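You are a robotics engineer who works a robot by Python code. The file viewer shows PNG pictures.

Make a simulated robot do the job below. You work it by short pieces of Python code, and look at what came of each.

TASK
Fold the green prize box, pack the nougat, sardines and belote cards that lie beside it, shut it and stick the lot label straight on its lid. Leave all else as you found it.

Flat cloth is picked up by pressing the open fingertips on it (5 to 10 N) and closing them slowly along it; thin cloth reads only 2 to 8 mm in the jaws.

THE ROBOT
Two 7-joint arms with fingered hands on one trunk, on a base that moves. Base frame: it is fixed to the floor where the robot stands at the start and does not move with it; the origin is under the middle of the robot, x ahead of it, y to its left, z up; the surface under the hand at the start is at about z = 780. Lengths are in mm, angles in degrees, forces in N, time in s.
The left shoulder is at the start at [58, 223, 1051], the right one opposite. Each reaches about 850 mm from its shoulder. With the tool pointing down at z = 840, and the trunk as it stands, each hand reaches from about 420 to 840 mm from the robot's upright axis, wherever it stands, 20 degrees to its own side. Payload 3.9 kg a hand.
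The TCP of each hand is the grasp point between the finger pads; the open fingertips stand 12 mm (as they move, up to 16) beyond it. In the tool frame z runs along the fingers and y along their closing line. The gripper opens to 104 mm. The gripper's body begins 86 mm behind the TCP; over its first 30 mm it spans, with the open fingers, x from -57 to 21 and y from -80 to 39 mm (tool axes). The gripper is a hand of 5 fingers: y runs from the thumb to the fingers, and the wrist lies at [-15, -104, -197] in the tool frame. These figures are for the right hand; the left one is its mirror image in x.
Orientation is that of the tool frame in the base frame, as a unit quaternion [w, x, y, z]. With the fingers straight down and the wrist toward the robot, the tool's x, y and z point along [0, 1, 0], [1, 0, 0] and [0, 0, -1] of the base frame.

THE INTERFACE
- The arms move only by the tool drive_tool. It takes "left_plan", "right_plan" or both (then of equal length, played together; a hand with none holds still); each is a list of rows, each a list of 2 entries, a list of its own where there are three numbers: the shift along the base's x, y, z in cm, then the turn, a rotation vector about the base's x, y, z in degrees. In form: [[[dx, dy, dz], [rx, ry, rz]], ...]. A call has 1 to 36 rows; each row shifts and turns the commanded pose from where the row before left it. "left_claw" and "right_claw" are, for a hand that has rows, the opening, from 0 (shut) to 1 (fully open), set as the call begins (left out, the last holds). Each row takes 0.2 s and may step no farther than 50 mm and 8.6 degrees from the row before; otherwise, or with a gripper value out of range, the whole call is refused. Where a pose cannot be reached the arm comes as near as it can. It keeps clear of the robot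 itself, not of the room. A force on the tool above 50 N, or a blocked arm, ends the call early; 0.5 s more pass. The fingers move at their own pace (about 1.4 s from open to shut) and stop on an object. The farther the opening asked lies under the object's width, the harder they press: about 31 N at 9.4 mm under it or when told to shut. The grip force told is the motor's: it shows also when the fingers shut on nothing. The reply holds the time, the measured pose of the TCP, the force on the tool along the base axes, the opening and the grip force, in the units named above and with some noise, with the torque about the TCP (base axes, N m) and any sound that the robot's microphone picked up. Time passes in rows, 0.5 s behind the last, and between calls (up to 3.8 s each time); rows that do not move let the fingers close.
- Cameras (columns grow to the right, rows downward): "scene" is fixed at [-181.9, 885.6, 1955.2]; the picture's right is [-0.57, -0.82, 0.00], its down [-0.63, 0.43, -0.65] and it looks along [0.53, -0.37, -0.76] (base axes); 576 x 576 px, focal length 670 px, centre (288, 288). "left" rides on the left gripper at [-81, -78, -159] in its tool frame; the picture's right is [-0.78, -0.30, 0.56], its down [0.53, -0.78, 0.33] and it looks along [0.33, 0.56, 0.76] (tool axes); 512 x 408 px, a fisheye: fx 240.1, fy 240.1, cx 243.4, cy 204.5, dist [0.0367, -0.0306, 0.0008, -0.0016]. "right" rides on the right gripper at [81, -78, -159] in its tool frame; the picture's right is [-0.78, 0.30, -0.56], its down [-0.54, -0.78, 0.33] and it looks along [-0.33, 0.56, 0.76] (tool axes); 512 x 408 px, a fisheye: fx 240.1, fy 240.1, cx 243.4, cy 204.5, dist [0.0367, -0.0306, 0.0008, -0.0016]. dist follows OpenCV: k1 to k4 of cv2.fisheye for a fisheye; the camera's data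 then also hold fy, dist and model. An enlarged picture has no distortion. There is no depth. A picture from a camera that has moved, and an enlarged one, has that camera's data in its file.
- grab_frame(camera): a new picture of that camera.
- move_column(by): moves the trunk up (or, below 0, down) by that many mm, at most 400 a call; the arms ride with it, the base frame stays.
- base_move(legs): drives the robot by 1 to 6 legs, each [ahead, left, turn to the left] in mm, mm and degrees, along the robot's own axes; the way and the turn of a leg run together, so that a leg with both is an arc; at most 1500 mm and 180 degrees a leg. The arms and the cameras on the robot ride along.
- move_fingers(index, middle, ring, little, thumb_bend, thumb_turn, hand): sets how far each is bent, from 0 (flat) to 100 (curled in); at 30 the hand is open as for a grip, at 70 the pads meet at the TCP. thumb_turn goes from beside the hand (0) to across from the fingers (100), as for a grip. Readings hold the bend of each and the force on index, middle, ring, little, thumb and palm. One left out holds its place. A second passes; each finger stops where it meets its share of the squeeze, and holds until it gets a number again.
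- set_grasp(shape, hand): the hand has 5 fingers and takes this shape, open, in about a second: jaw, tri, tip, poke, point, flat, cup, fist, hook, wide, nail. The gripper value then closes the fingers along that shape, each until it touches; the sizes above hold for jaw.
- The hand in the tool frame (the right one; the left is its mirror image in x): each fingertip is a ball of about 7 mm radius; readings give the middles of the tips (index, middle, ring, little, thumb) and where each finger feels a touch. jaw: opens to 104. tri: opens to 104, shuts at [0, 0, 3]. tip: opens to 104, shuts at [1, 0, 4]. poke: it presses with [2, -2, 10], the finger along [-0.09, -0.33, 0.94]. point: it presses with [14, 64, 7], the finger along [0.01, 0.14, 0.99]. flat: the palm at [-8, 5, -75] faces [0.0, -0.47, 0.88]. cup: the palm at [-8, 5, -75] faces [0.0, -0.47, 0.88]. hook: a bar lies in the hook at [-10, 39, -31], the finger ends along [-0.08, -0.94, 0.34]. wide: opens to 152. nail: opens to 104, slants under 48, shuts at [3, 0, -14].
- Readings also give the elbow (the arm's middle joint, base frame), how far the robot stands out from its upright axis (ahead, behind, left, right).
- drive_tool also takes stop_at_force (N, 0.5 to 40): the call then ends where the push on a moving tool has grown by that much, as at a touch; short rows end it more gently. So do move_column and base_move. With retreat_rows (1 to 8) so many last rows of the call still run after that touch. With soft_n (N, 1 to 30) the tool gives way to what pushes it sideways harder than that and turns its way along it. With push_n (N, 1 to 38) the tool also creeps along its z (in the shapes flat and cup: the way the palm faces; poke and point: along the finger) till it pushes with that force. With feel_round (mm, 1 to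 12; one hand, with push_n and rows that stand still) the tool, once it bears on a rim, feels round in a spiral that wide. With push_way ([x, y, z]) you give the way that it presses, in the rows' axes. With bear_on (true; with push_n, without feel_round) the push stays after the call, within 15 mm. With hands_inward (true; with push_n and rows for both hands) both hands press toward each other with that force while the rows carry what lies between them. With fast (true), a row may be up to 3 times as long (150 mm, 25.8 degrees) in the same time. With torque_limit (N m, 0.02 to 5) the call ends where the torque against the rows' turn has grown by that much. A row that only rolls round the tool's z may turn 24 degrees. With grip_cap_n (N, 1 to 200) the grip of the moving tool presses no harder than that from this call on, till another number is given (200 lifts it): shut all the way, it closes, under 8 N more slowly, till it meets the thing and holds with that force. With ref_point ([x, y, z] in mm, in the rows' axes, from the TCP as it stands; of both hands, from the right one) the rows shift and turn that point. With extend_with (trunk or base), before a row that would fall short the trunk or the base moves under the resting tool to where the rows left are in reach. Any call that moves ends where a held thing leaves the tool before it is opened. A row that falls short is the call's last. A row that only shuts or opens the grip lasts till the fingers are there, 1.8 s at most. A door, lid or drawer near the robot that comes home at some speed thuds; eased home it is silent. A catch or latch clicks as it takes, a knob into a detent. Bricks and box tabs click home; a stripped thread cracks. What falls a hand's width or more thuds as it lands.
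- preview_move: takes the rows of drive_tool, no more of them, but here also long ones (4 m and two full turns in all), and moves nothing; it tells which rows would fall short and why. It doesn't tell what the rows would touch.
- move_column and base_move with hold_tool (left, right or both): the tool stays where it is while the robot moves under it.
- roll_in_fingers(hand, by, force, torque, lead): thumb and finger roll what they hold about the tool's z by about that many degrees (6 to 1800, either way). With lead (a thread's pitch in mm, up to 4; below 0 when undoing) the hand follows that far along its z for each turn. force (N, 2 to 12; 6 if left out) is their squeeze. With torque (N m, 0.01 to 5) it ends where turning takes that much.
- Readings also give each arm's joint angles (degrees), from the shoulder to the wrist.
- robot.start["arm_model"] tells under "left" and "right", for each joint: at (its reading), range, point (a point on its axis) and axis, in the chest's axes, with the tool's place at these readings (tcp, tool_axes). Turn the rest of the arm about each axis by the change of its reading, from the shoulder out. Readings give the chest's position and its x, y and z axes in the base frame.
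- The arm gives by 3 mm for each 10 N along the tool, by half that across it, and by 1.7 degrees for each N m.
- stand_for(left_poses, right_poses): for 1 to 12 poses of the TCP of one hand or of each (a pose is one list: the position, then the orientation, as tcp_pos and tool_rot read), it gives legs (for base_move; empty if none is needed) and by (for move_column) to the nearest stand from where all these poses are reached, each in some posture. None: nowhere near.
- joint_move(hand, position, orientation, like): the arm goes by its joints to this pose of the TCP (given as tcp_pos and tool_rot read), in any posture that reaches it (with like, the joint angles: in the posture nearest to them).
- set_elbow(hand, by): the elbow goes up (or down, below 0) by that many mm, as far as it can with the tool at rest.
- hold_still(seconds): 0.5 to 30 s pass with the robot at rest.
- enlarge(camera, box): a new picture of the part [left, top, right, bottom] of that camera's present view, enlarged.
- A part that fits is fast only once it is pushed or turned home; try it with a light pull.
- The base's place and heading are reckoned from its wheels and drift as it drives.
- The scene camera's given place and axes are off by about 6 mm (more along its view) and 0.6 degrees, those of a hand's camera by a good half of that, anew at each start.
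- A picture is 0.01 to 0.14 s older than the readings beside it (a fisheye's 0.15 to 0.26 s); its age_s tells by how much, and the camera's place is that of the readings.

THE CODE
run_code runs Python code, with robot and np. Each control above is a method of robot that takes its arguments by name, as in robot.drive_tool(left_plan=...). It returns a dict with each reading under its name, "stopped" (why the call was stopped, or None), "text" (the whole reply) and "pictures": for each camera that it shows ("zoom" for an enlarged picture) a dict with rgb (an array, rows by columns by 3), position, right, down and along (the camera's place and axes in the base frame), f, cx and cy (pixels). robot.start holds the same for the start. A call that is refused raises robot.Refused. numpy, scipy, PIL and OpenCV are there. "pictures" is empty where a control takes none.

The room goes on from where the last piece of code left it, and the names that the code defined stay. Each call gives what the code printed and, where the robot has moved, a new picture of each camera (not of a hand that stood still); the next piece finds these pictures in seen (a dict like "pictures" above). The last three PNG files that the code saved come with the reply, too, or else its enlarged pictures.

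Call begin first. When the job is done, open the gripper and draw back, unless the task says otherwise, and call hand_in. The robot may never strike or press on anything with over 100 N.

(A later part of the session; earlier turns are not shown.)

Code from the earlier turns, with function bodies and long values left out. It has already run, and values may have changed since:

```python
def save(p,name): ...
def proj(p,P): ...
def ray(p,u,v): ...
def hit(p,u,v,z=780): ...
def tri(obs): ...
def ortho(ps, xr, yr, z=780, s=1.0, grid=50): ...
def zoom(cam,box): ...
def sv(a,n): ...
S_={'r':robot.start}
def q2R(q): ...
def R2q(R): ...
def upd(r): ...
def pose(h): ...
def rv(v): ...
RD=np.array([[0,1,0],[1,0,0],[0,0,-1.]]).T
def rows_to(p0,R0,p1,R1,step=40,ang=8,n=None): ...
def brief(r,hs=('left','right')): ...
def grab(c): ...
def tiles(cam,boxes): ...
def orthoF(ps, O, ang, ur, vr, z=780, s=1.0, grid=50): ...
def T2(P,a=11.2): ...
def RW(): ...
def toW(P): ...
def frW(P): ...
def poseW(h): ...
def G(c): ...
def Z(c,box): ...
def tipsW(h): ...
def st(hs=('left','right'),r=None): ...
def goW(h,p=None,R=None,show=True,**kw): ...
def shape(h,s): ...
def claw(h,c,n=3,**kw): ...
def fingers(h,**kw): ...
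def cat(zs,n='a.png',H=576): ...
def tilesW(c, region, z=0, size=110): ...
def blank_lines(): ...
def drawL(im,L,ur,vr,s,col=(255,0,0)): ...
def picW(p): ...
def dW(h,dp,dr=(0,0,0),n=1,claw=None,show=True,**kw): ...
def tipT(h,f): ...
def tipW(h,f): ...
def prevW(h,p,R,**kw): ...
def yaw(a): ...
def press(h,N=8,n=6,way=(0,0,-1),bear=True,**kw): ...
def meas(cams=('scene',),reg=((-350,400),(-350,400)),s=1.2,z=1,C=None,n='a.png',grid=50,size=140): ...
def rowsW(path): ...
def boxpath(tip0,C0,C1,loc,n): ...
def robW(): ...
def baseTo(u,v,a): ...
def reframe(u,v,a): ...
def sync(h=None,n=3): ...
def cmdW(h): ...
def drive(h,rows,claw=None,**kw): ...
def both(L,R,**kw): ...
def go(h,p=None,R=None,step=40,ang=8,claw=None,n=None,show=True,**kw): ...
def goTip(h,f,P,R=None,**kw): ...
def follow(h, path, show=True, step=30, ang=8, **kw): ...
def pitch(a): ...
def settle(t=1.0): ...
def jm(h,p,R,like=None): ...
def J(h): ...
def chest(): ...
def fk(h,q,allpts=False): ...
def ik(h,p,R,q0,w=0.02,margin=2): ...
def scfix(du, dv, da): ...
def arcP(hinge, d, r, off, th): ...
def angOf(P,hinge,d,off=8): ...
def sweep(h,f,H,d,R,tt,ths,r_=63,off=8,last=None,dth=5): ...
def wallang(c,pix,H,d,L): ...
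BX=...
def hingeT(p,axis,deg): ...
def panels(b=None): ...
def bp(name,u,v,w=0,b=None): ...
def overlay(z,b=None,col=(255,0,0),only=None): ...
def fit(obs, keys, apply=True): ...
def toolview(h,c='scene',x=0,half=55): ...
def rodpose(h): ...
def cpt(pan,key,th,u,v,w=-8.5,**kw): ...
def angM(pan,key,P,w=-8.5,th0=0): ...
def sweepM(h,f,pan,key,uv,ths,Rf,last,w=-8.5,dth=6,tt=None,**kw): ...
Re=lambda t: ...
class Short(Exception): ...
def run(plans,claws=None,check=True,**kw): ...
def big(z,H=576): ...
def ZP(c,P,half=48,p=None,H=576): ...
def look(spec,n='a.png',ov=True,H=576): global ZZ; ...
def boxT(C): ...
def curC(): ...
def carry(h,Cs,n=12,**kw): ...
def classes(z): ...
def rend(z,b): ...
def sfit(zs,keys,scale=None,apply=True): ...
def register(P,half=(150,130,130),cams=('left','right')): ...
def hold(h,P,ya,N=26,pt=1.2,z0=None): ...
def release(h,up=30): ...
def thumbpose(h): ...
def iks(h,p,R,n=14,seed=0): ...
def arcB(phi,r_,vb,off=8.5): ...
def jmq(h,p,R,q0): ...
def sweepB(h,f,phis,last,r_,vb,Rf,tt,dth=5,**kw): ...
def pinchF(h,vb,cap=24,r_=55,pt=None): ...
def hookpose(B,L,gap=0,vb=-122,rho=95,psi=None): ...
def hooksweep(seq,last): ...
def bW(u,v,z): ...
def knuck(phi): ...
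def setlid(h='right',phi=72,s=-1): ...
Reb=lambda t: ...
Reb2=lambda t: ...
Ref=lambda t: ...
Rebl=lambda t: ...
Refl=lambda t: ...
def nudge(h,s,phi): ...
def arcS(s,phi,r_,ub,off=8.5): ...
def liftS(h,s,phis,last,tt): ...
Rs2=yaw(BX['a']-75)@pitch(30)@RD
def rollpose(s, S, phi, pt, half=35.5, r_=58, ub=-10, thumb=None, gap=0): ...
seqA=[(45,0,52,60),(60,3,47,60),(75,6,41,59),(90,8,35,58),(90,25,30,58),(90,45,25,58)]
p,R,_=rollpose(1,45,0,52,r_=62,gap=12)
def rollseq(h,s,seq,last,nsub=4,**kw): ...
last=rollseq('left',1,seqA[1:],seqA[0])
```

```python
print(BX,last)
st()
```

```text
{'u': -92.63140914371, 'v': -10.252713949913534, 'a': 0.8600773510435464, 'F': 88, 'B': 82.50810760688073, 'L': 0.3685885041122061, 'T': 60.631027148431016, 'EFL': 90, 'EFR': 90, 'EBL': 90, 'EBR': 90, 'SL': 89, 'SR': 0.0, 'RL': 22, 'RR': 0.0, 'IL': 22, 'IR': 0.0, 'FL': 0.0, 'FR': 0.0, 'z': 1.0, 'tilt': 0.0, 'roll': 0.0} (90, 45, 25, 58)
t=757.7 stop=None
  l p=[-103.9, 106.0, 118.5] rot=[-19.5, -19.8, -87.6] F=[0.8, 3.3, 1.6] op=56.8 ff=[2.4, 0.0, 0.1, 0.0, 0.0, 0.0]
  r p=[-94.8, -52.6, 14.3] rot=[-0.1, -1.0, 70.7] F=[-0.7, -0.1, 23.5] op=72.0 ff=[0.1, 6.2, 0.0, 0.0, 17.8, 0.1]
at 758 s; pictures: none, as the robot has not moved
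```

```python
look([('scene',bW(0,60,50),220),('left',bW(0,110,70),130),('right',bW(0,110,60),150)],ov=False)
for a in [(90,70,20,35.5),(90,90,14,35.5),(90,110,5,35.5),(90,130,0,30.5),(90,150,0,24.7),(90,165,0,18.5),(90,180,0,12)]:
    p,R,i=rollpose(1,a[0],a[1],a[2],half=a[3],thumb=128); print(a,p.round(1),i)
```

```text
(90, 70, 20, 35.5) [-104.1   85.4  104.2] {'r': np.float64(61.9), 'thumb': [128.0, 88.0], 'ball': 0}
(90, 90, 14, 35.5) [-104.    83.9   86.5] {'r': np.float64(56.3), 'thumb': [128.0, 73.7], 'ball': 0}
(90, 110, 5, 35.5) [-104.    82.5   70.8] {'r': np.float64(57.8), 'thumb': [128.0, 63.4], 'ball': 0}
(90, 130, 0, 30.5) [-104.1   87.1   56.4] {'r': np.float64(53.9), 'thumb': [128.0, 52.1], 'ball': 0}
(90, 150, 0, 24.7) [-104.2   92.9   40.3] {'r': np.float64(54.6), 'thumb': [128.0, 36.0], 'ball': 0}
(90, 165, 0, 18.5) [-104.3   99.1   32.9] {'r': np.float64(53.5), 'thumb': [128.0, 28.6], 'ball': 0}
(90, 180, 0, 12) [-1.04400000e+02  1.05600000e+02 -2.72187323e+15] {'r': np.float64(2721873225532619.5), 'thumb': [128.0, -2721873225532542.5], 'ball': 0}
at 758 s; pictures: a.png
```

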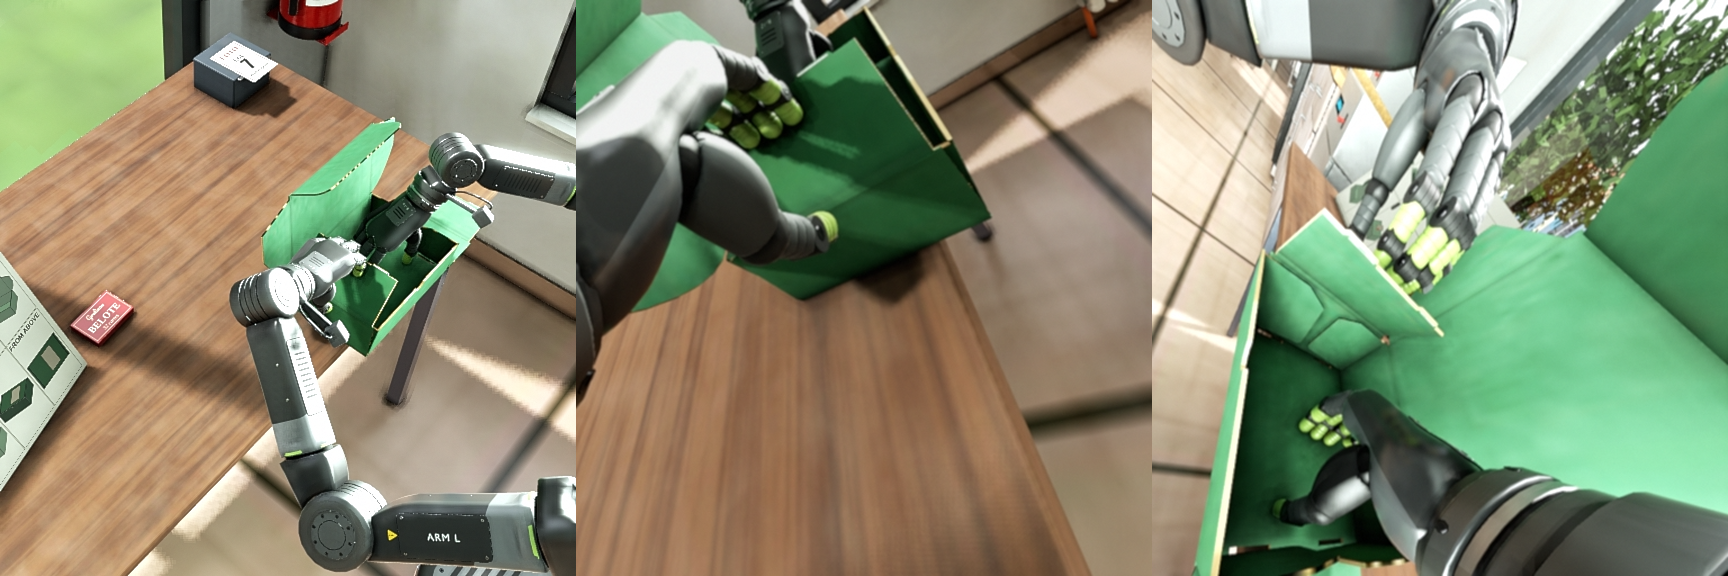

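```python
last=rollseq('left',1,[(90,58,22,58),(90,70,20,59),(90,80,17,58),(90,90,14,56.3),(90,100,9,57),(90,110,5,57.8)],last)
look([('scene',bW(0,60,50),220),('left',bW(0,110,70),130),('right',bW(0,110,60),150)],ov=False)
```

```text
(90, 58, 22, 58) [2.1, 0.0, 0.0, 0.1, 0.1, 0.1] [-0.2  1.5  1.8] | o [0.0, 6.0, 0.0, 0.0, 18.2, 0.0] 
(90, 70, 20, 59) [0.6, 1.3, 0.1, 0.0, 0.0, 0.0] [0.3 0.3 1.6] | o [0.0, 5.5, 0.0, 0.0, 18.6, 0.1] 
(90, 80, 17, 58) [0.1, 1.9, 0.0, 0.0, 0.0, 0.0] [-0.  -0.2  2. ] | o [0.0, 5.9, 0.0, 0.0, 18.2, 0.0] 
(90, 90, 14, 56.3) [0.4, 1.4, 0.1, 0.1, 0.1, 0.0] [0.9 0.3 1.9] | o [0.0, 6.0, 0.1, 0.0, 17.9, 0.1] 
(90, 100, 9, 57) [0.0, 1.6, 0.0, 0.1, 0.5, 0.0] [ 1.2 -0.5  2.7] | o [0.1, 5.9, 0.0, 0.0, 18.3, 0.1] 
(90, 110, 5, 57.8) [0.1, 1.8, 0.0, 0.0, 0.1, 0.0] [-0.4 -0.2  2.9] | o [0.1, 5.4, 0.1, 0.1, 18.9, 0.0]
at 765 s; pictures: scene, left, a.png
```

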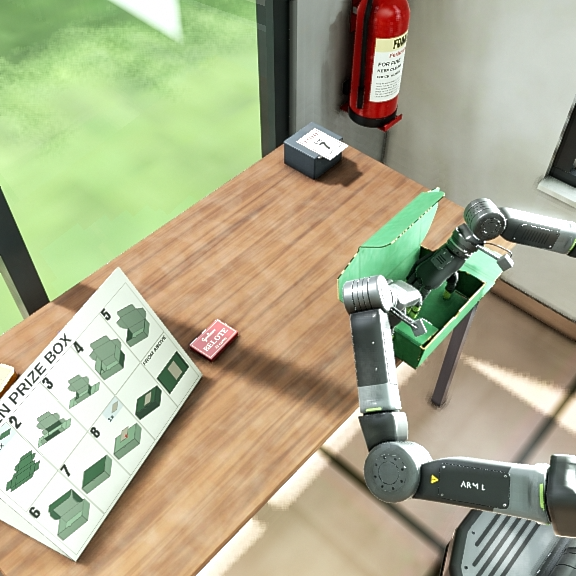

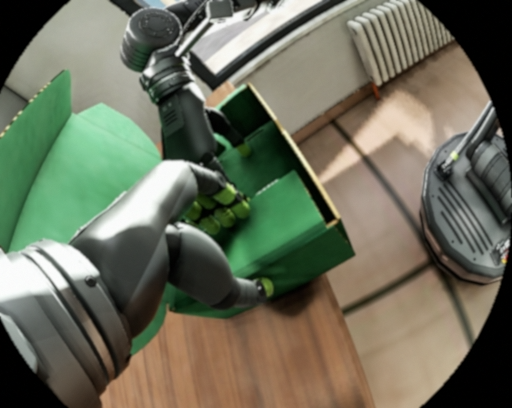

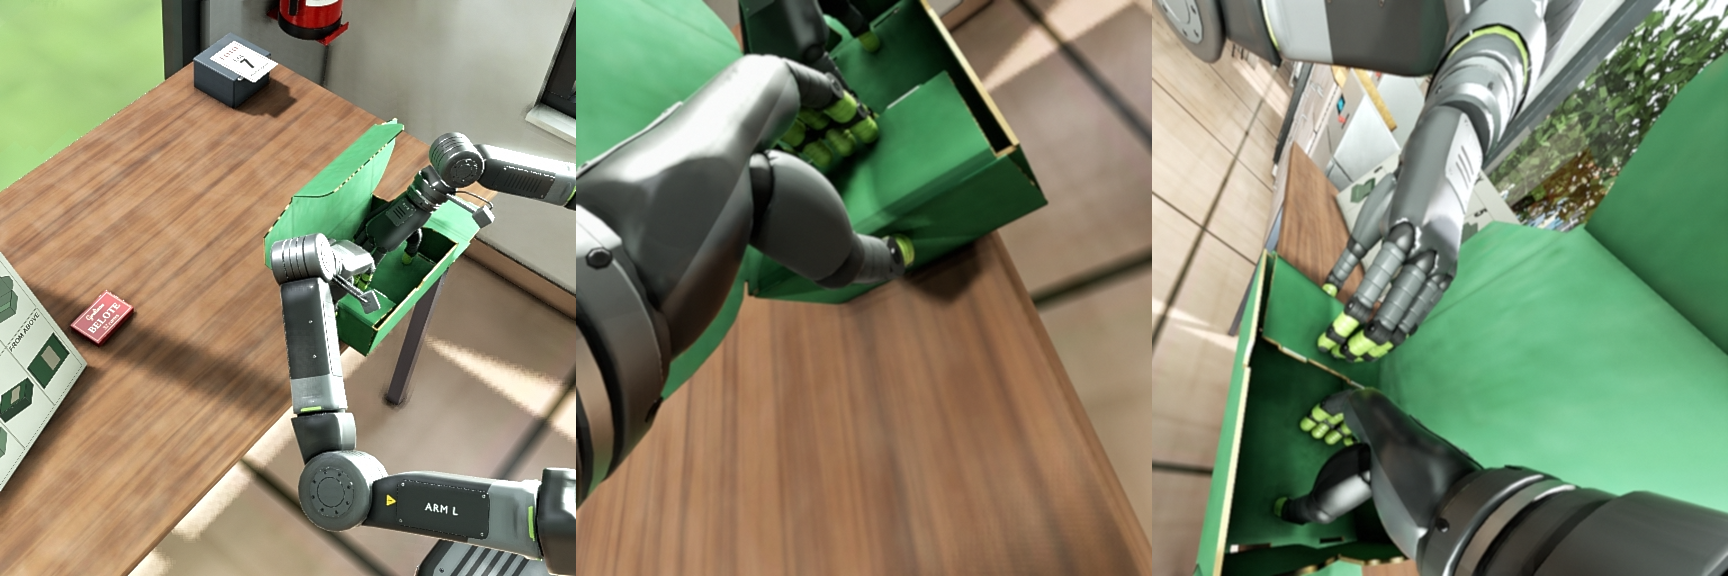

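```python
def rollclose(h,s,steps,thumb=128.5,**kw):
    o='left' if h=='right' else 'right'
    for ph,pt,c in steps:
        p,R,i=rollpose(s,90,ph,pt,half=7.3+51.3*c,thumb=thumb,**kw)
        r=goW(h,p,R,n=3,claw=c,show=False)
        print(ph,c,i,r[h+'_opening'],r[h+'_finger forces'],(RW().T@np.array(r[h+'_wrist_force'])).round(1),'| o',r[o+'_finger forces'],r['stopped'] or '',[l for l in r['text'].split('\n') if 'click' in l or 'sound' in l.lower() or 'heard' in l])
        if r['stopped']: break
    return r
r=rollclose('left',1,[(120,2,0.50),(130,0,0.45),(140,0,0.40),(150,0,0.34)])
look([('scene',bW(0,60,50),220),('left',bW(0,110,50),130),('right',bW(0,110,40),110)],ov=False)
```

```text
120 0.5 {'r': np.float64(54.5), 'thumb': [128.5, 58.7], 'ball': 0} 43.0 [0.5, 1.3, 0.0, 0.0, 4.7, 0.0] [0.9 4.5 4.4] | o [0.1, 5.8, 0.0, 0.1, 18.3, 0.0]  []
130 0.45 {'r': np.float64(53.0), 'thumb': [128.5, 52.8], 'ball': 0} 46.8 [0.6, 1.6, 0.0, 0.1, 0.5, 0.0] [-0.8 -0.5  2.8] | o [0.0, 5.5, 0.0, 0.0, 18.3, 0.1]  []
140 0.4 {'r': np.float64(53.1), 'thumb': [128.5, 44.5], 'ball': 0} 40.6 [2.2, 0.2, 0.5, 0.0, 5.7, 0.0] [0.3 2.  3.8] | o [0.1, 6.1, 0.0, 0.1, 17.8, 0.0]  []
150 0.34 {'r': np.float64(53.8), 'thumb': [128.5, 36.7], 'ball': 0} 35.0 [1.6, 0.1, 0.2, 0.0, 2.8, 0.1] [-0.3  1.4  3.8] | o [0.0, 5.6, 0.0, 0.0, 18.7, 0.0]  []
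at 770 s; pictures: scene, left, a.png
```

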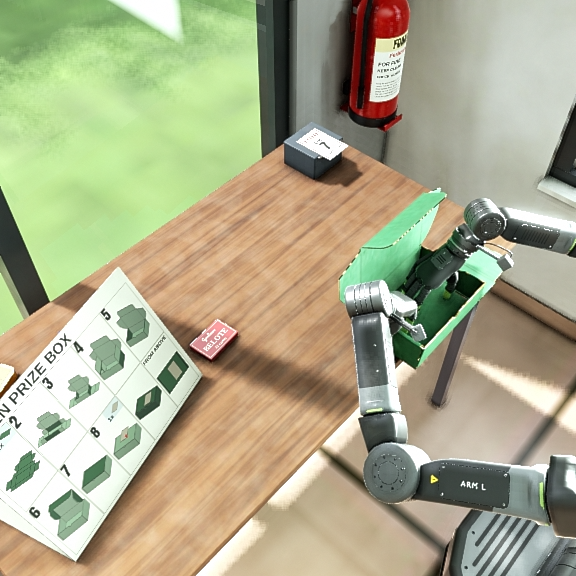

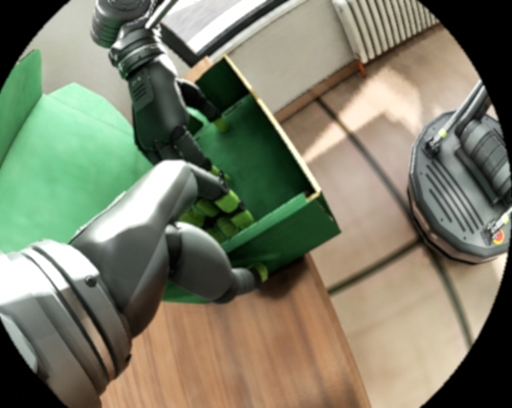

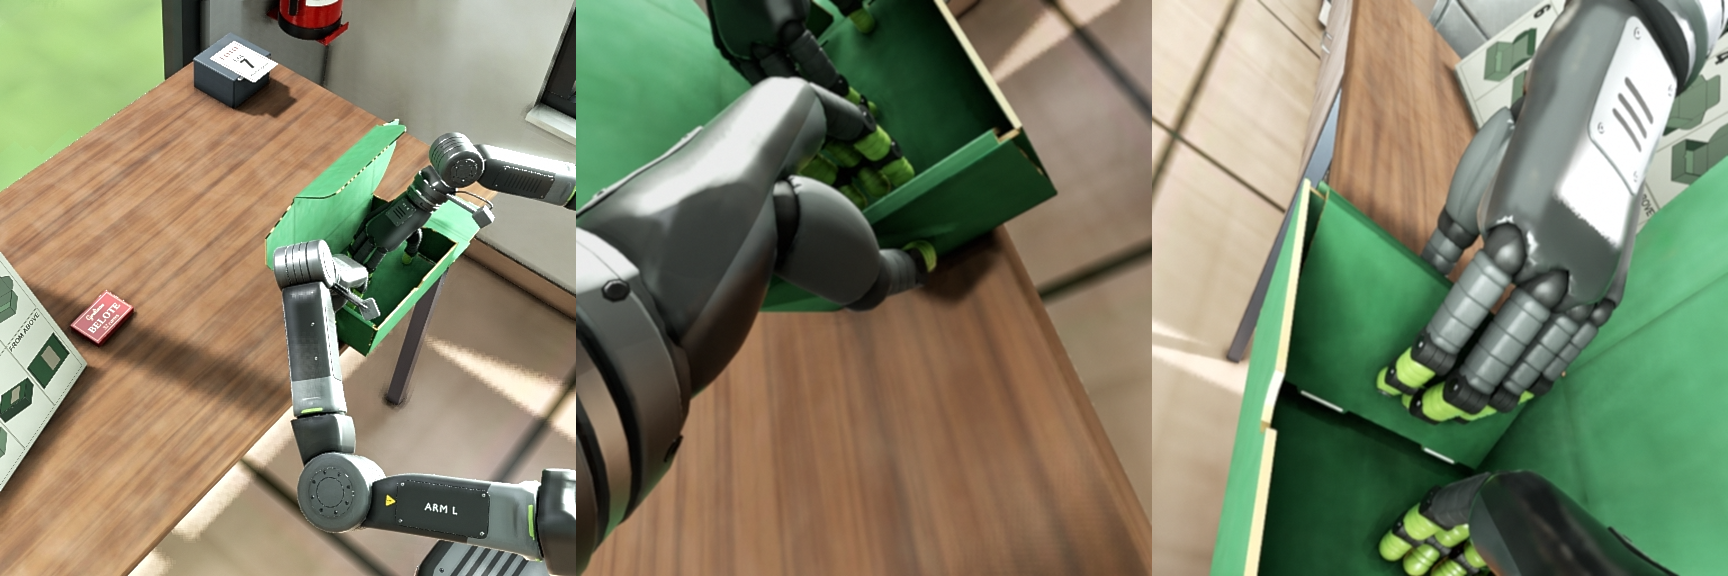

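```python
r=rollclose('left',1,[(158,0,0.28),(165,0,0.22)])
print(r['text'][:1500])
look([('left',bW(0,110,50),130),('right',bW(0,110,20),90)],ov=False)
```

```text
158 0.28 {'r': np.float64(53.6), 'thumb': [128.5, 32.0], 'ball': 0} 27.0 [1.8, 0.0, 0.0, 0.0, 5.9, 0.0] [-0.2  4.9  5.7] | o [0.2, 5.7, 0.0, 0.0, 18.2, 0.0]  []
165 0.22 {'r': np.float64(52.3), 'thumb': [128.5, 29.8], 'ball': 0} 24.1 [3.5, 1.1, 0.8, 0.0, 8.0, 0.0] [-0.1  2.7  5. ] | o [0.0, 5.8, 0.1, 0.0, 17.8, 0.0]  []
time_s: 772.1
left_tcp_pos: [367.1, 229.7, 813.8]
left_tool_rot: [0.0, 0.992, 0.123, 0.0]
left_wrist_force: [-0.7, 2.6, 5.0]
left_wrist_torque: [0.01, -0.03, 0.03]
left_opening: 24.1
left_grip_force: 5.6
left_shape: jaw
left_bend: [63.0, 62.0, 63.0, 64.0, 61.0, 100.0]
left_finger forces: [3.5, 1.1, 0.8, 0.0, 8.0, 0.0]
left_fingertips: [[-5.5, 17.6, 2.6], [11.4, 17.9, 3.2], [27.1, 17.0, 0.3], [42.6, 17.2, -12.9], [0.4, -17.0, 1.1]]
left_touch: [[-6.0, 12.2, 5.0], [10.5, 11.0, 4.9], [26.4, 11.8, 2.6], -, [0.1, -11.6, 1.8]]
left_joint angles: [70.8, 24.3, -48.7, 82.6, 84.1, -84.8, -43.0]
left_elbow: [100.3, 458.2, 915.0]
right_tcp_pos: [408.5, 84.2, 794.4]
right_tool_rot: [0.006, 0.056, 0.998, 0.006]
right_wrist_force: [-1.0, -0.3, 24.4]
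right_still pressing with: 24
right_wrist_torque: [-0.66, 0.11, -0.04]
right_opening: 71.4
right_grip_force: 0.7
right_shape: jaw
right_bend: [42.0, 42.0, 42.0, 42.0, 43.0, 99.0]
right_finger forces: [0.0, 5.8, 0.1, 0.0, 17.8, 0.0]
right_fingertips: [[6.5, 43.5, 3.8], [-10.9, 43.2, 4.1], [-27.5, 43.6, -0.5], [-43.8, 46.1, -13.9], [-0.2, -45.8, 2.1]]
right_touch: [-, [-6.7, 42.9, 12.7], -, -, [4.1, -52.3, 9.9]]
right_joint angles: [67.4, 33.0, -51.6, 91.0, 78.1, -73.3, -26.1]
right_elbow: [240.6, -261.5, 908.3]
left joints allow a turn about the tool's z of: [120.0, -210.0]
trunk travel left (down, up): [-173.0, 219.0]
robot x, y, heading: [-144.8, 49.6, 12.9]
stands out: [613.0, 426.0, 425.0, 468.0]
chest position: [-128.8, 53.9, 1054.7]
chest a
at 772 s; pictures: scene, left, a.png
```

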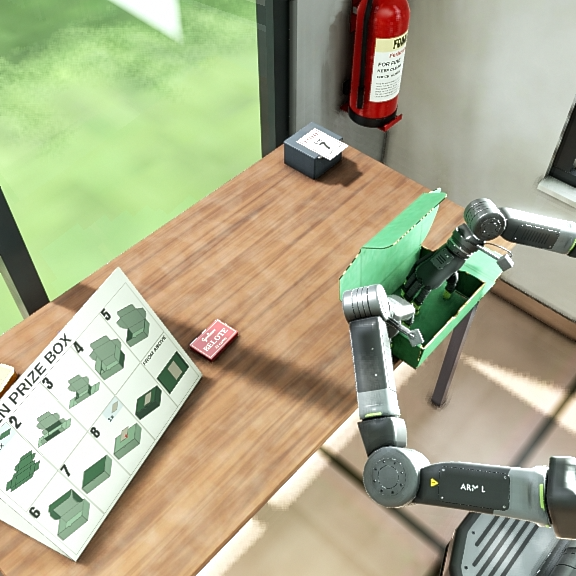

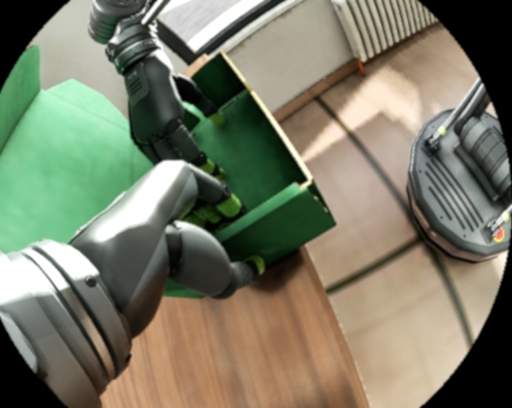

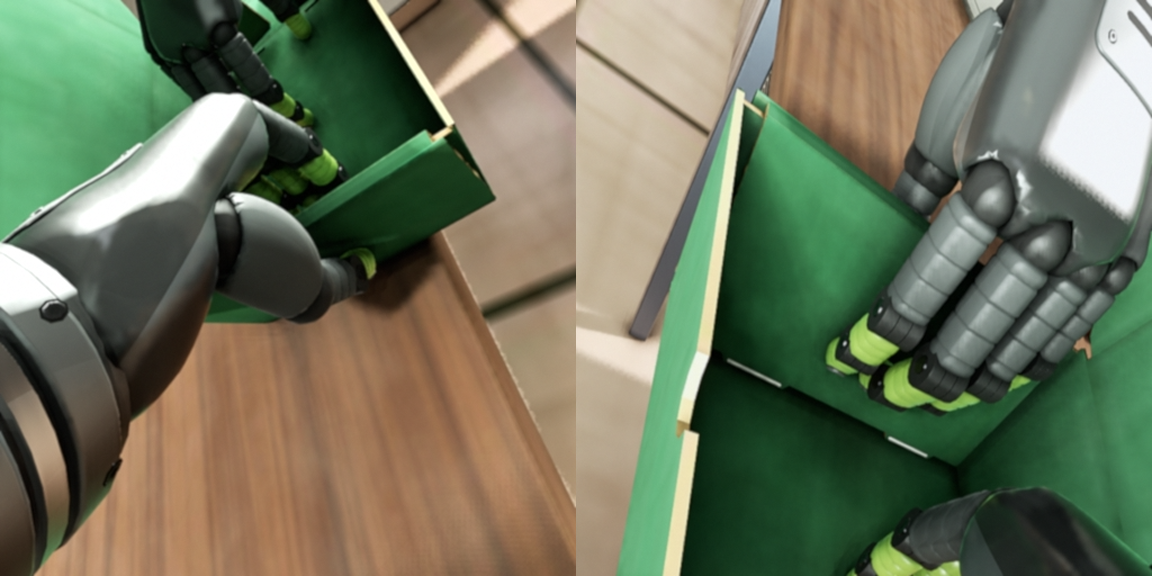

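```python
def snd(r): return [l for l in r['text'].split('\n') if any(w in l.lower() for w in ('click','sound','heard','thud','crack'))]
def squeeze(h,s,steps,ub=-10,z=33):
    o='left' if h=='right' else 'right'
    R=yaw(BX['a']-90*s)@RD
    for vv,c in steps:
        goW(h,bW(ub,s*vv,z),R,n=4,claw=c,show=False); r=S_['r']
        print(vv,c,r[h+'_opening'],r[h+'_finger forces'],(RW().T@np.array(r[h+'_wrist_force'])).round(1),'| o',r[o+'_finger forces'],r['stopped'] or '',snd(r))
squeeze('left',1,[(114,0.16),(117,0.10)])
look([('left',bW(0,110,50),130),('right',bW(0,110,20),90)],ov=False)
```

```text
114 0.16 20.0 [8.3, 2.8, 1.4, 0.1, 11.2, 0.1] [-0.4 -2.6  3.1] | o [0.0, 5.4, 0.0, 0.0, 18.8, 0.0]  []
117 0.1 13.4 [7.0, 2.7, 0.6, 0.1, 11.7, 0.0] [-0.2  1.1  3.3] | o [0.2, 5.8, 0.0, 0.0, 17.9, 0.0]  ['heard: click, click']
at 775 s; pictures: scene, left, a.png
```

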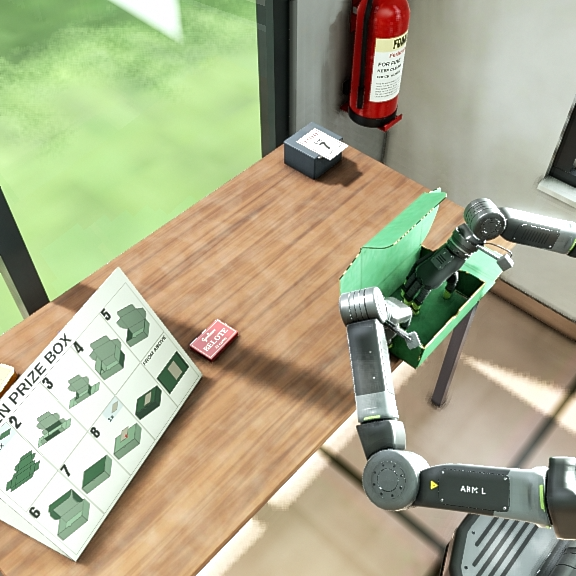

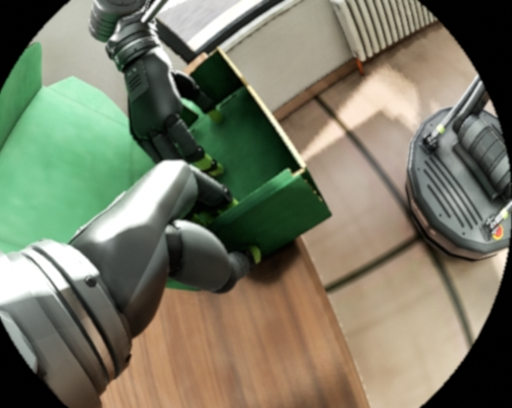

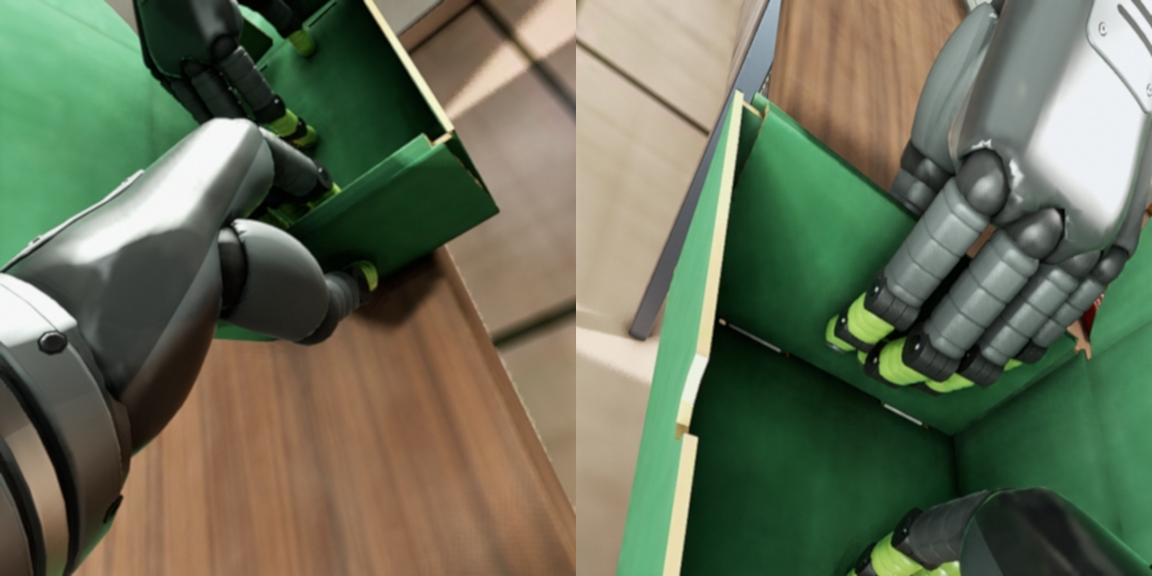

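```python
squeeze('left',1,[(117,0.04)])
claw('left',0.3,4); print(snd(S_['r']))
R=yaw(BX['a']-90)@RD
goW('left',bW(-10,117,105),R,step=20); print(snd(S_['r']))
goW('left',bW(-25,175,125),R,step=20)
BX.update(SL=90,RL=90,IL=90)
look([('scene',bW(0,60,50),220),('left',bW(0,110,50),150),('right',bW(0,110,20),110)],ov=False)
```

```text
117 0.04 10.2 [10.8, 4.6, 2.2, 0.5, 18.4, 0.1] [1.3 0.9 3.1] | o [0.0, 5.7, 0.1, 0.0, 18.6, 0.0]  ['heard: click, click']
['heard: click, click']
t=779.2 stop=None
  l p=[-103.8, 106.1, 105.4] rot=[-0.1, 0.1, -89.1] F=[-0.0, -0.2, -0.2] op=30.1 ff=[0.0, 0.0, 0.1, 0.0, 0.0, 0.0]
[]
t=780.5 stop=None
  l p=[-120.1, 163.4, 124.9] rot=[0.0, 0.0, -89.1] F=[0.6, -0.8, 0.1] op=30.1 ff=[0.1, 0.0, 0.0, 0.1, 0.0, 0.0]
at 781 s; pictures: scene, left, a.png
```

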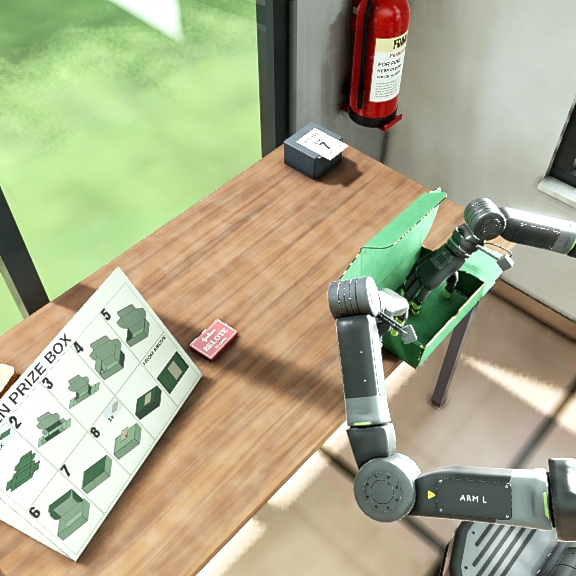

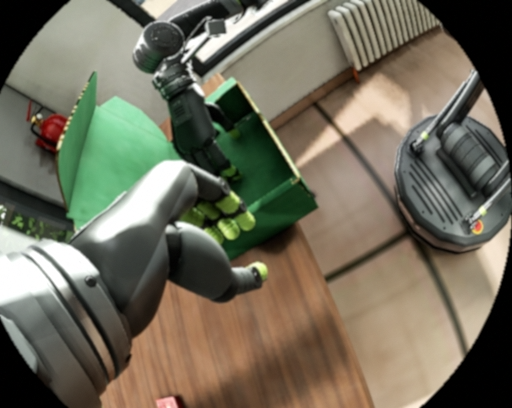

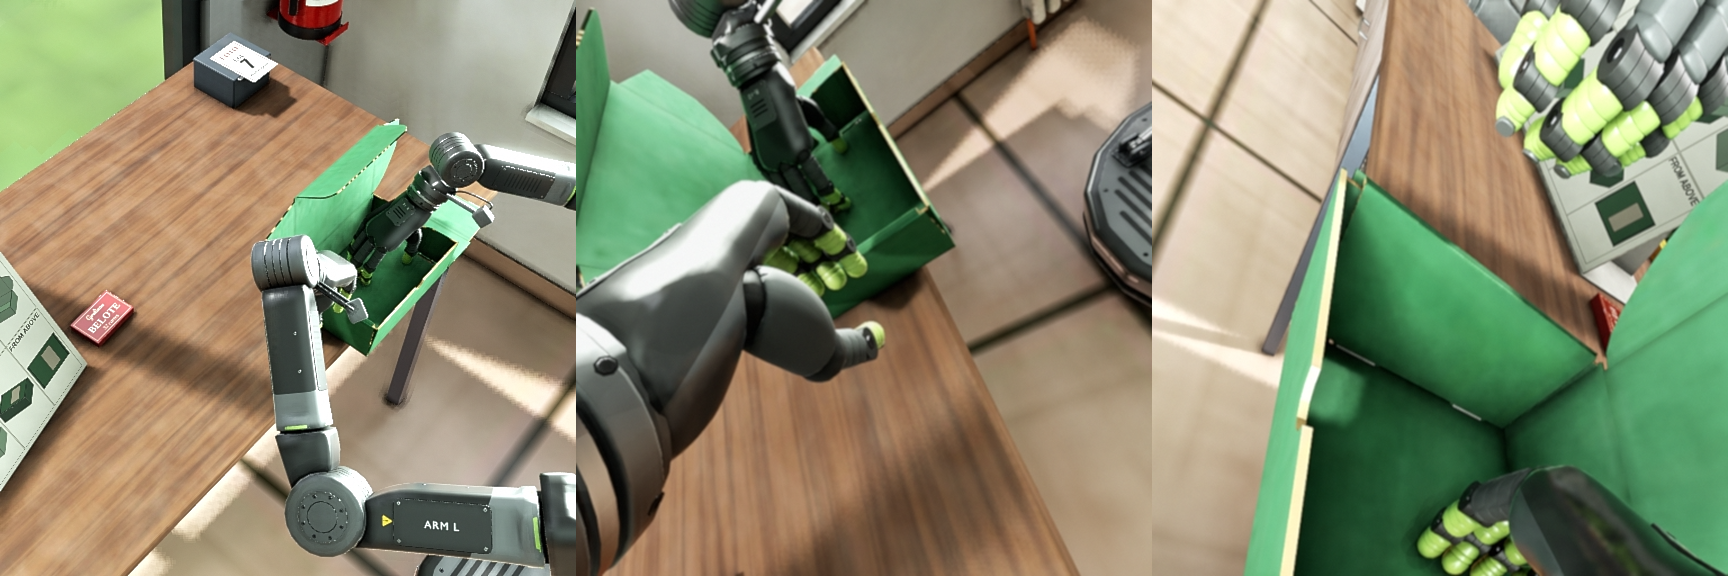

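```python
release('right',45)
R=yaw(BX['a']+70)@pitch(1.2)@RD
goW('right',bW(-10,-42,102),R,step=20)
goW('right',bW(-70,-150,118),R,step=25)
goW('right',bW(-90,-250,130),R,step=25)
J('right');J('left')
look([('scene',bW(0,0,80),260),('left',bW(0,0,70),220),('right',bW(0,-50,70),220)],ov=True)
```

```text
(resync right e=9.3 ea=0.5) []
t=782.7 stop=None
  r p=[-96.4, -55.3, 45.7] rot=[0.5, -1.2, 70.7] F=[-0.3, -0.2, -0.3] op=71.8 ff=[0.0, 0.0, 0.1, 0.1, 0.0, 0.1]
t=783.7 stop=None
  r p=[-100.5, -52.4, 101.8] rot=[0.9, -1.1, 70.6] F=[0.4, -0.5, 0.0] op=71.8 ff=[0.0, 0.1, 0.1, 0.0, 0.0, 0.1]
t=785.2 stop=None
  r p=[-160.6, -161.8, 116.9] rot=[1.0, -1.2, 70.6] F=[-0.1, 0.3, 0.0] op=71.8 ff=[0.1, 0.0, 0.1, 0.1, 0.0, 0.0]
t=787.3 stop=None
  r p=[-176.4, -261.3, 129.2] rot=[1.1, -1.2, 70.6] F=[0.7, 0.3, -0.2] op=71.8 ff=[0.1, 0.0, 0.1, 0.0, 0.0, 0.0]
  j right [64.0, 64.5, -32.1, 102.1, 104.7, -87.0, -37.4] elbow [-452. -476.  190.]
  j left [76.7, 31.8, -41.7, 88.0, 92.3, -95.4, -39.6] elbow [-317.  421.  169.]
Traceback (most recent call last):
  File "code46", line 9, in ZP
    def ZP(c,P,half=48,p=None,H=576): return big(_ZP(c,P,half,p),H)
                                                 ~~~^^^^^^^^^^^^
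  File "code13", line 5, in ZP
    return Z(c,[l,t,l+2*half,t+2*half])
  File "code12", line 13, in Z
    def Z(c,box): return picW(zoom(c,box))
                              ~~~~^^^^^^^
  File "code3", line 54, in zoom
    def zoom(cam,box): return robot.enlarge(camera=cam,box=[int(b) for b in box])['pictures']['zoom']
                              ~~~~~~~~~~~~~^^^^^^^^^^^^^^^^^^^^^^^^^^^^^^^^^^^^^^
Refused: -32 is not a number from 0 to 408
at 787 s; pictures: scene, right, 1256_zoom.png
```

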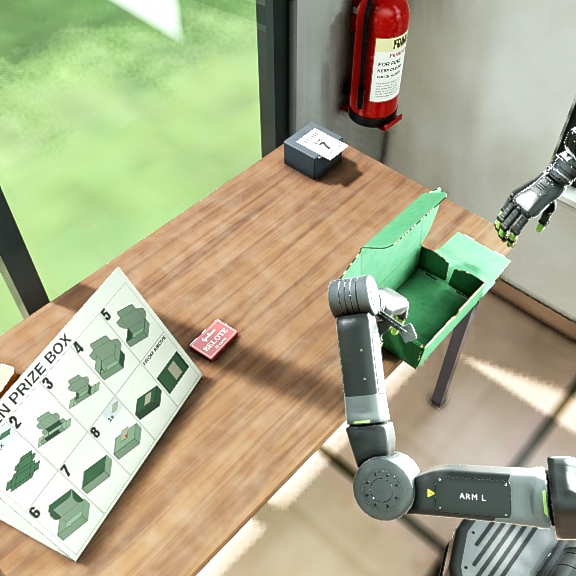

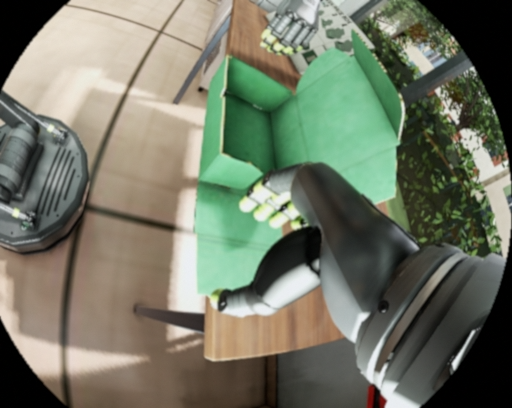

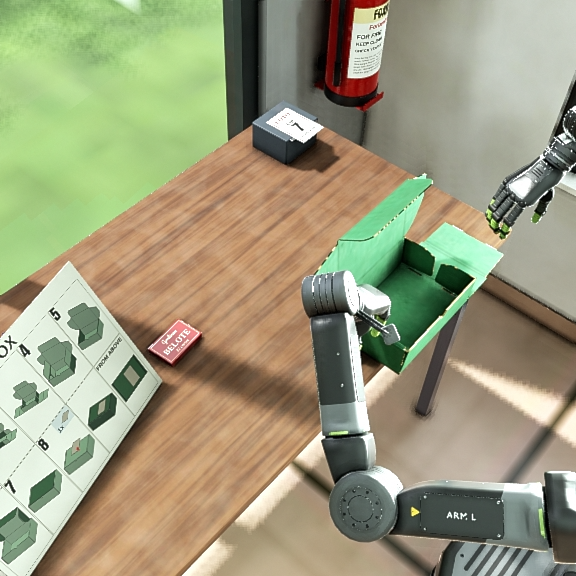

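```python
look([('scene',bW(0,-60,80),110),('left',bW(0,0,70),150),('right',bW(0,-50,70),150)],ov=True,H=700)
```

```text
at 787 s; pictures: none, as the robot has not moved
```

View /tmp/a.png

```text
The path /tmp/a.png does not exist. Please provide a valid path.
```

```python
look([('scene',bW(0,-60,80),110),('left',bW(0,0,70),150),('right',bW(0,-50,70),150)],n='b.png',ov=True,H=640)
import os; print(os.getcwd(), os.listdir('.')[:20])
```

```text
/workdir/runs/start0 ['now.json', '.link', '.new', 'a.png', '.mark', '.shown', 'printed.txt', 'pics', 'b.png']
at 787 s; pictures: b.png
```

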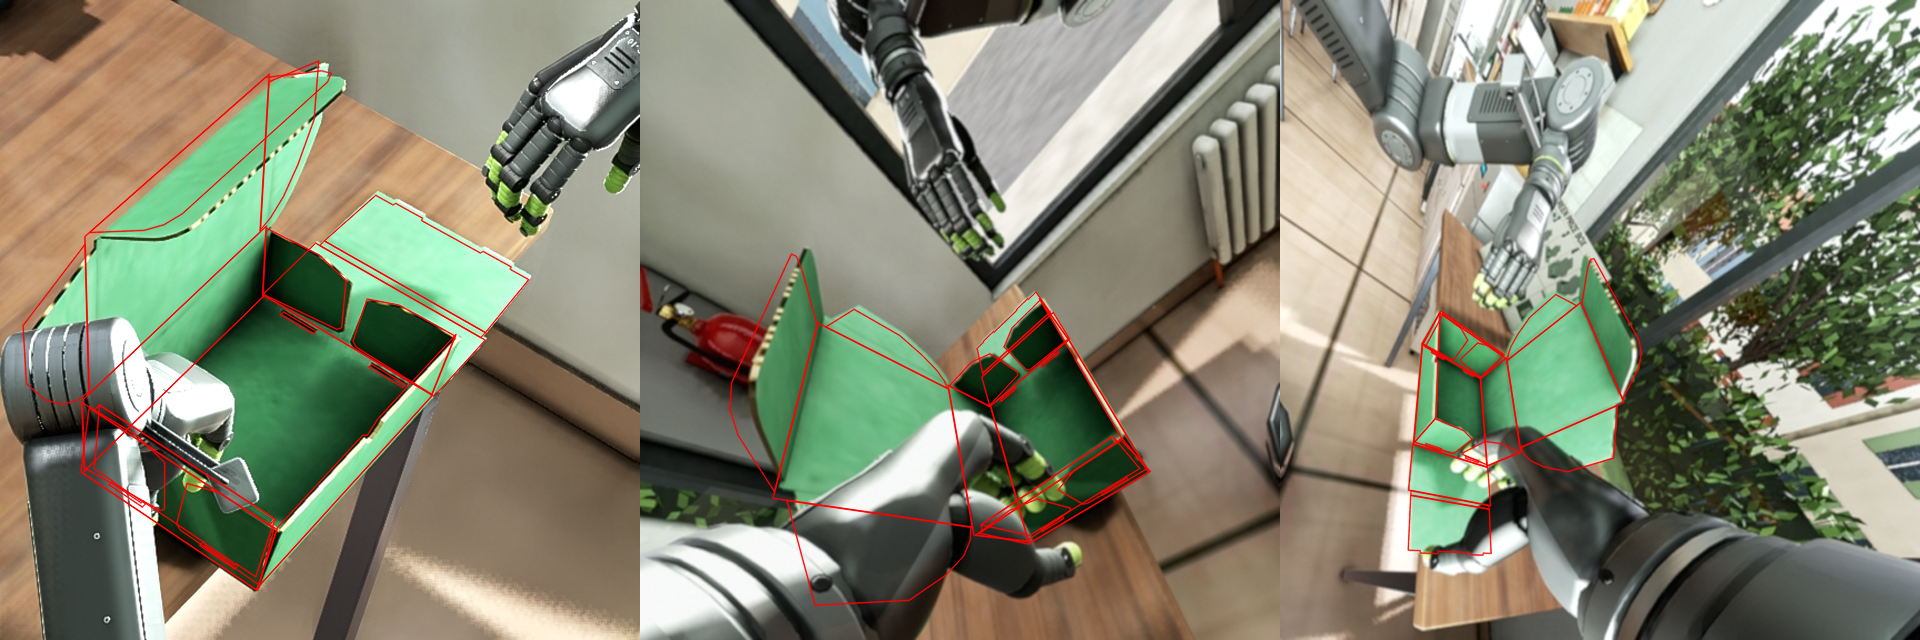

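```python
sfit(ZZ,['B','L','T'],scale=(4,2))
look([('scene',bW(0,-60,80),110),('left',bW(0,0,70),150),('right',bW(0,-50,70),150)],n='b.png',ov=True,H=640)
print(bp('T',379,0,0),bp('L',308,0,0),bp('L',155,0,0), bW(0,0,0))
```

```text
{'B': 85.1, 'L': -0.0, 'T': 65.1} miss 4637.0
[-56.16194514  -9.70522308 264.93233551] [  5.45098307  -8.78027075 229.66207125] [-7.64000029 -8.97679664 77.22327195] [-92.63140914 -10.25271395   1.        ]
at 787 s; pictures: b.png
```

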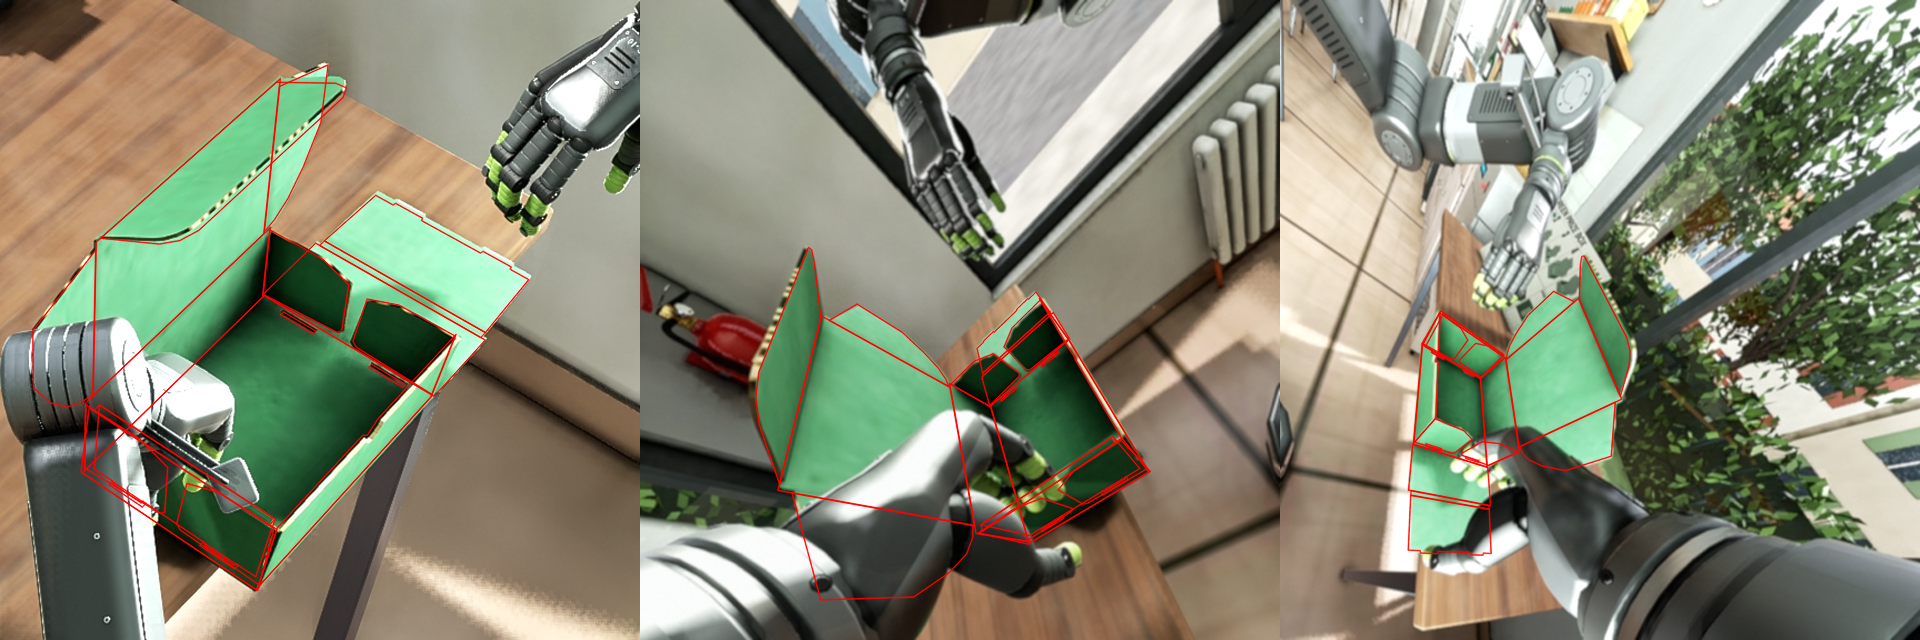

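```python
R=yaw(BX['a']-70)@pitch(1.2)@RD
goW('left',bW(-50,160,118),R,claw=0.7,step=25)
goW('left',bW(-22,42,103),R,step=25)
goW('left',bW(-15,42,60),R,step=20)
hold('left',bW(-7,42,0),BX['a']-70,N=24)
thumbpose('right')
look([('scene',bW(0,-60,80),130),('left',bW(0,-100,40),150),('right',bW(0,-150,30),150)],n='b.png',ov=True,H=576)
```

```text
t=789.1 stop=None
  l p=[-144.2, 146.5, 118.8] rot=[-0.6, -1.1, -69.1] F=[0.3, 0.2, -0.7] op=72.9 ff=[0.0, 0.1, 0.1, 0.0, 0.0, 0.1]
t=790.7 stop=None
  l p=[-115.6, 30.8, 103.6] rot=[-0.7, -0.9, -69.1] F=[0.3, -0.1, -0.4] op=72.9 ff=[0.1, 0.1, 0.0, 0.0, 0.1, 0.0]
t=791.6 stop=None
  l p=[-108.9, 30.9, 60.4] rot=[-0.8, -0.8, -69.1] F=[0.7, 0.2, 0.1] op=72.9 ff=[0.0, 0.0, 0.1, 0.0, 0.0, 0.1]
t=796.4 stop=None
  l p=[-99.7, 31.2, 15.0] rot=[-0.2, -0.8, -69.1] F=[-0.9, 2.2, 22.6] op=68.7 ff=[3.5, 1.7, 0.0, 0.0, 17.0, 0.0]
[[-91.0, -9.2, 11.1], [-75.1, -4.0, 12.0], [-115.2, 73.6, 12.3]]
right [97.0, 98.0, 98.0, 98.0, 47.0, 100.0] [[4.6, -10.3, -52.6], [-9.7, -9.3, -54.5], [-24.8, -12.1, -59.0], [-35.0, -10.3, -63.2], [0.8, -26.2, -15.2]]
at 803 s; pictures: scene, right, left, b.png
```

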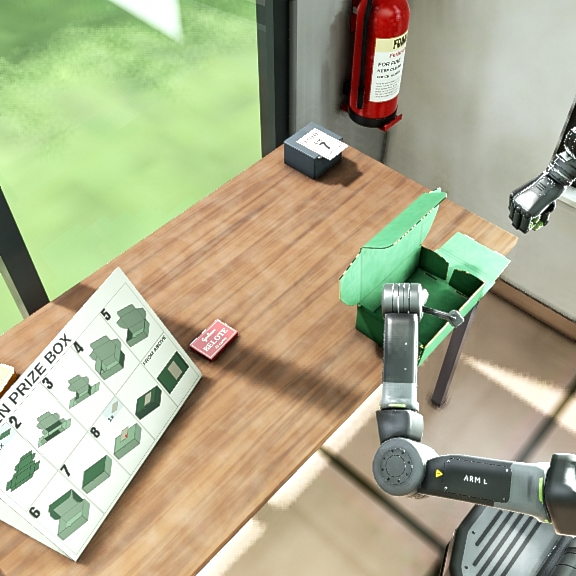

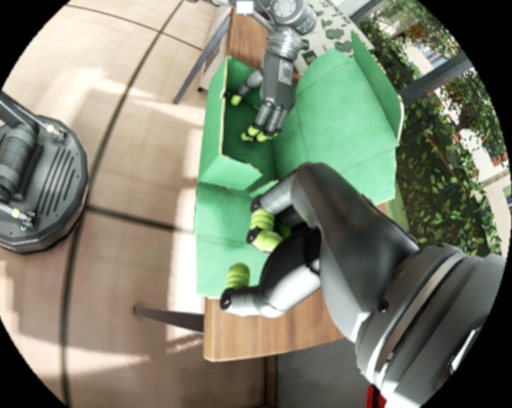

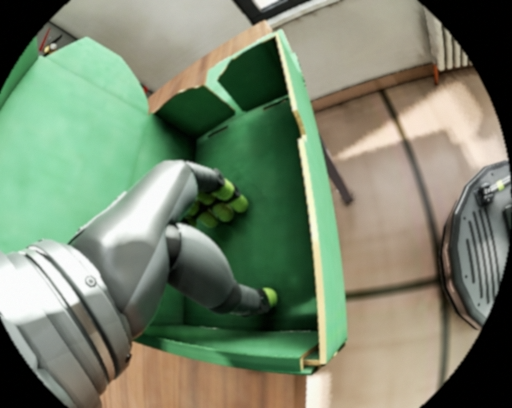

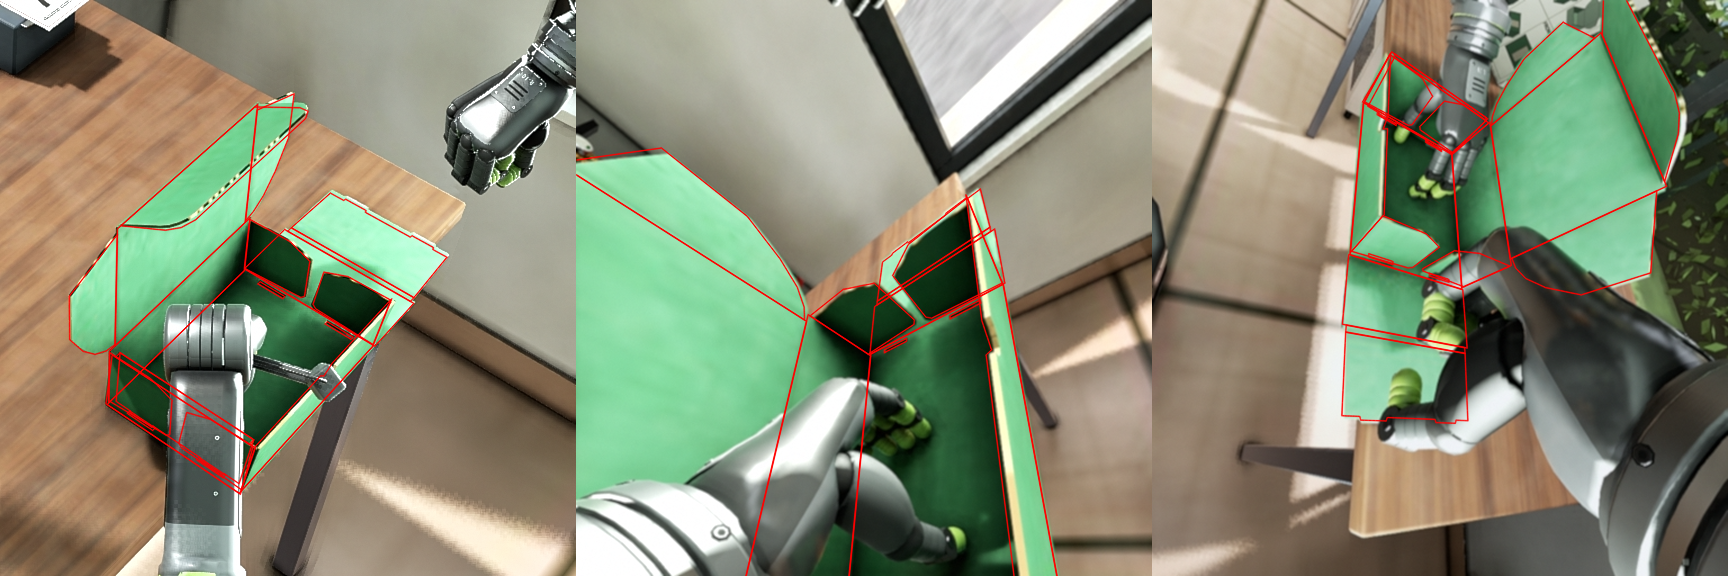

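```python
z=ZP('right',bW(-50,-280,0),45); z2=ZP('scene',bW(-50,-280,0),40)
cat([overlay(z),overlay(z2)],'b.png')
def toB(P): return yaw(-BX['a'])@(np.asarray(P,float)-[BX['u'],BX['v'],0])
```

```text
at 803 s; pictures: b.png
```

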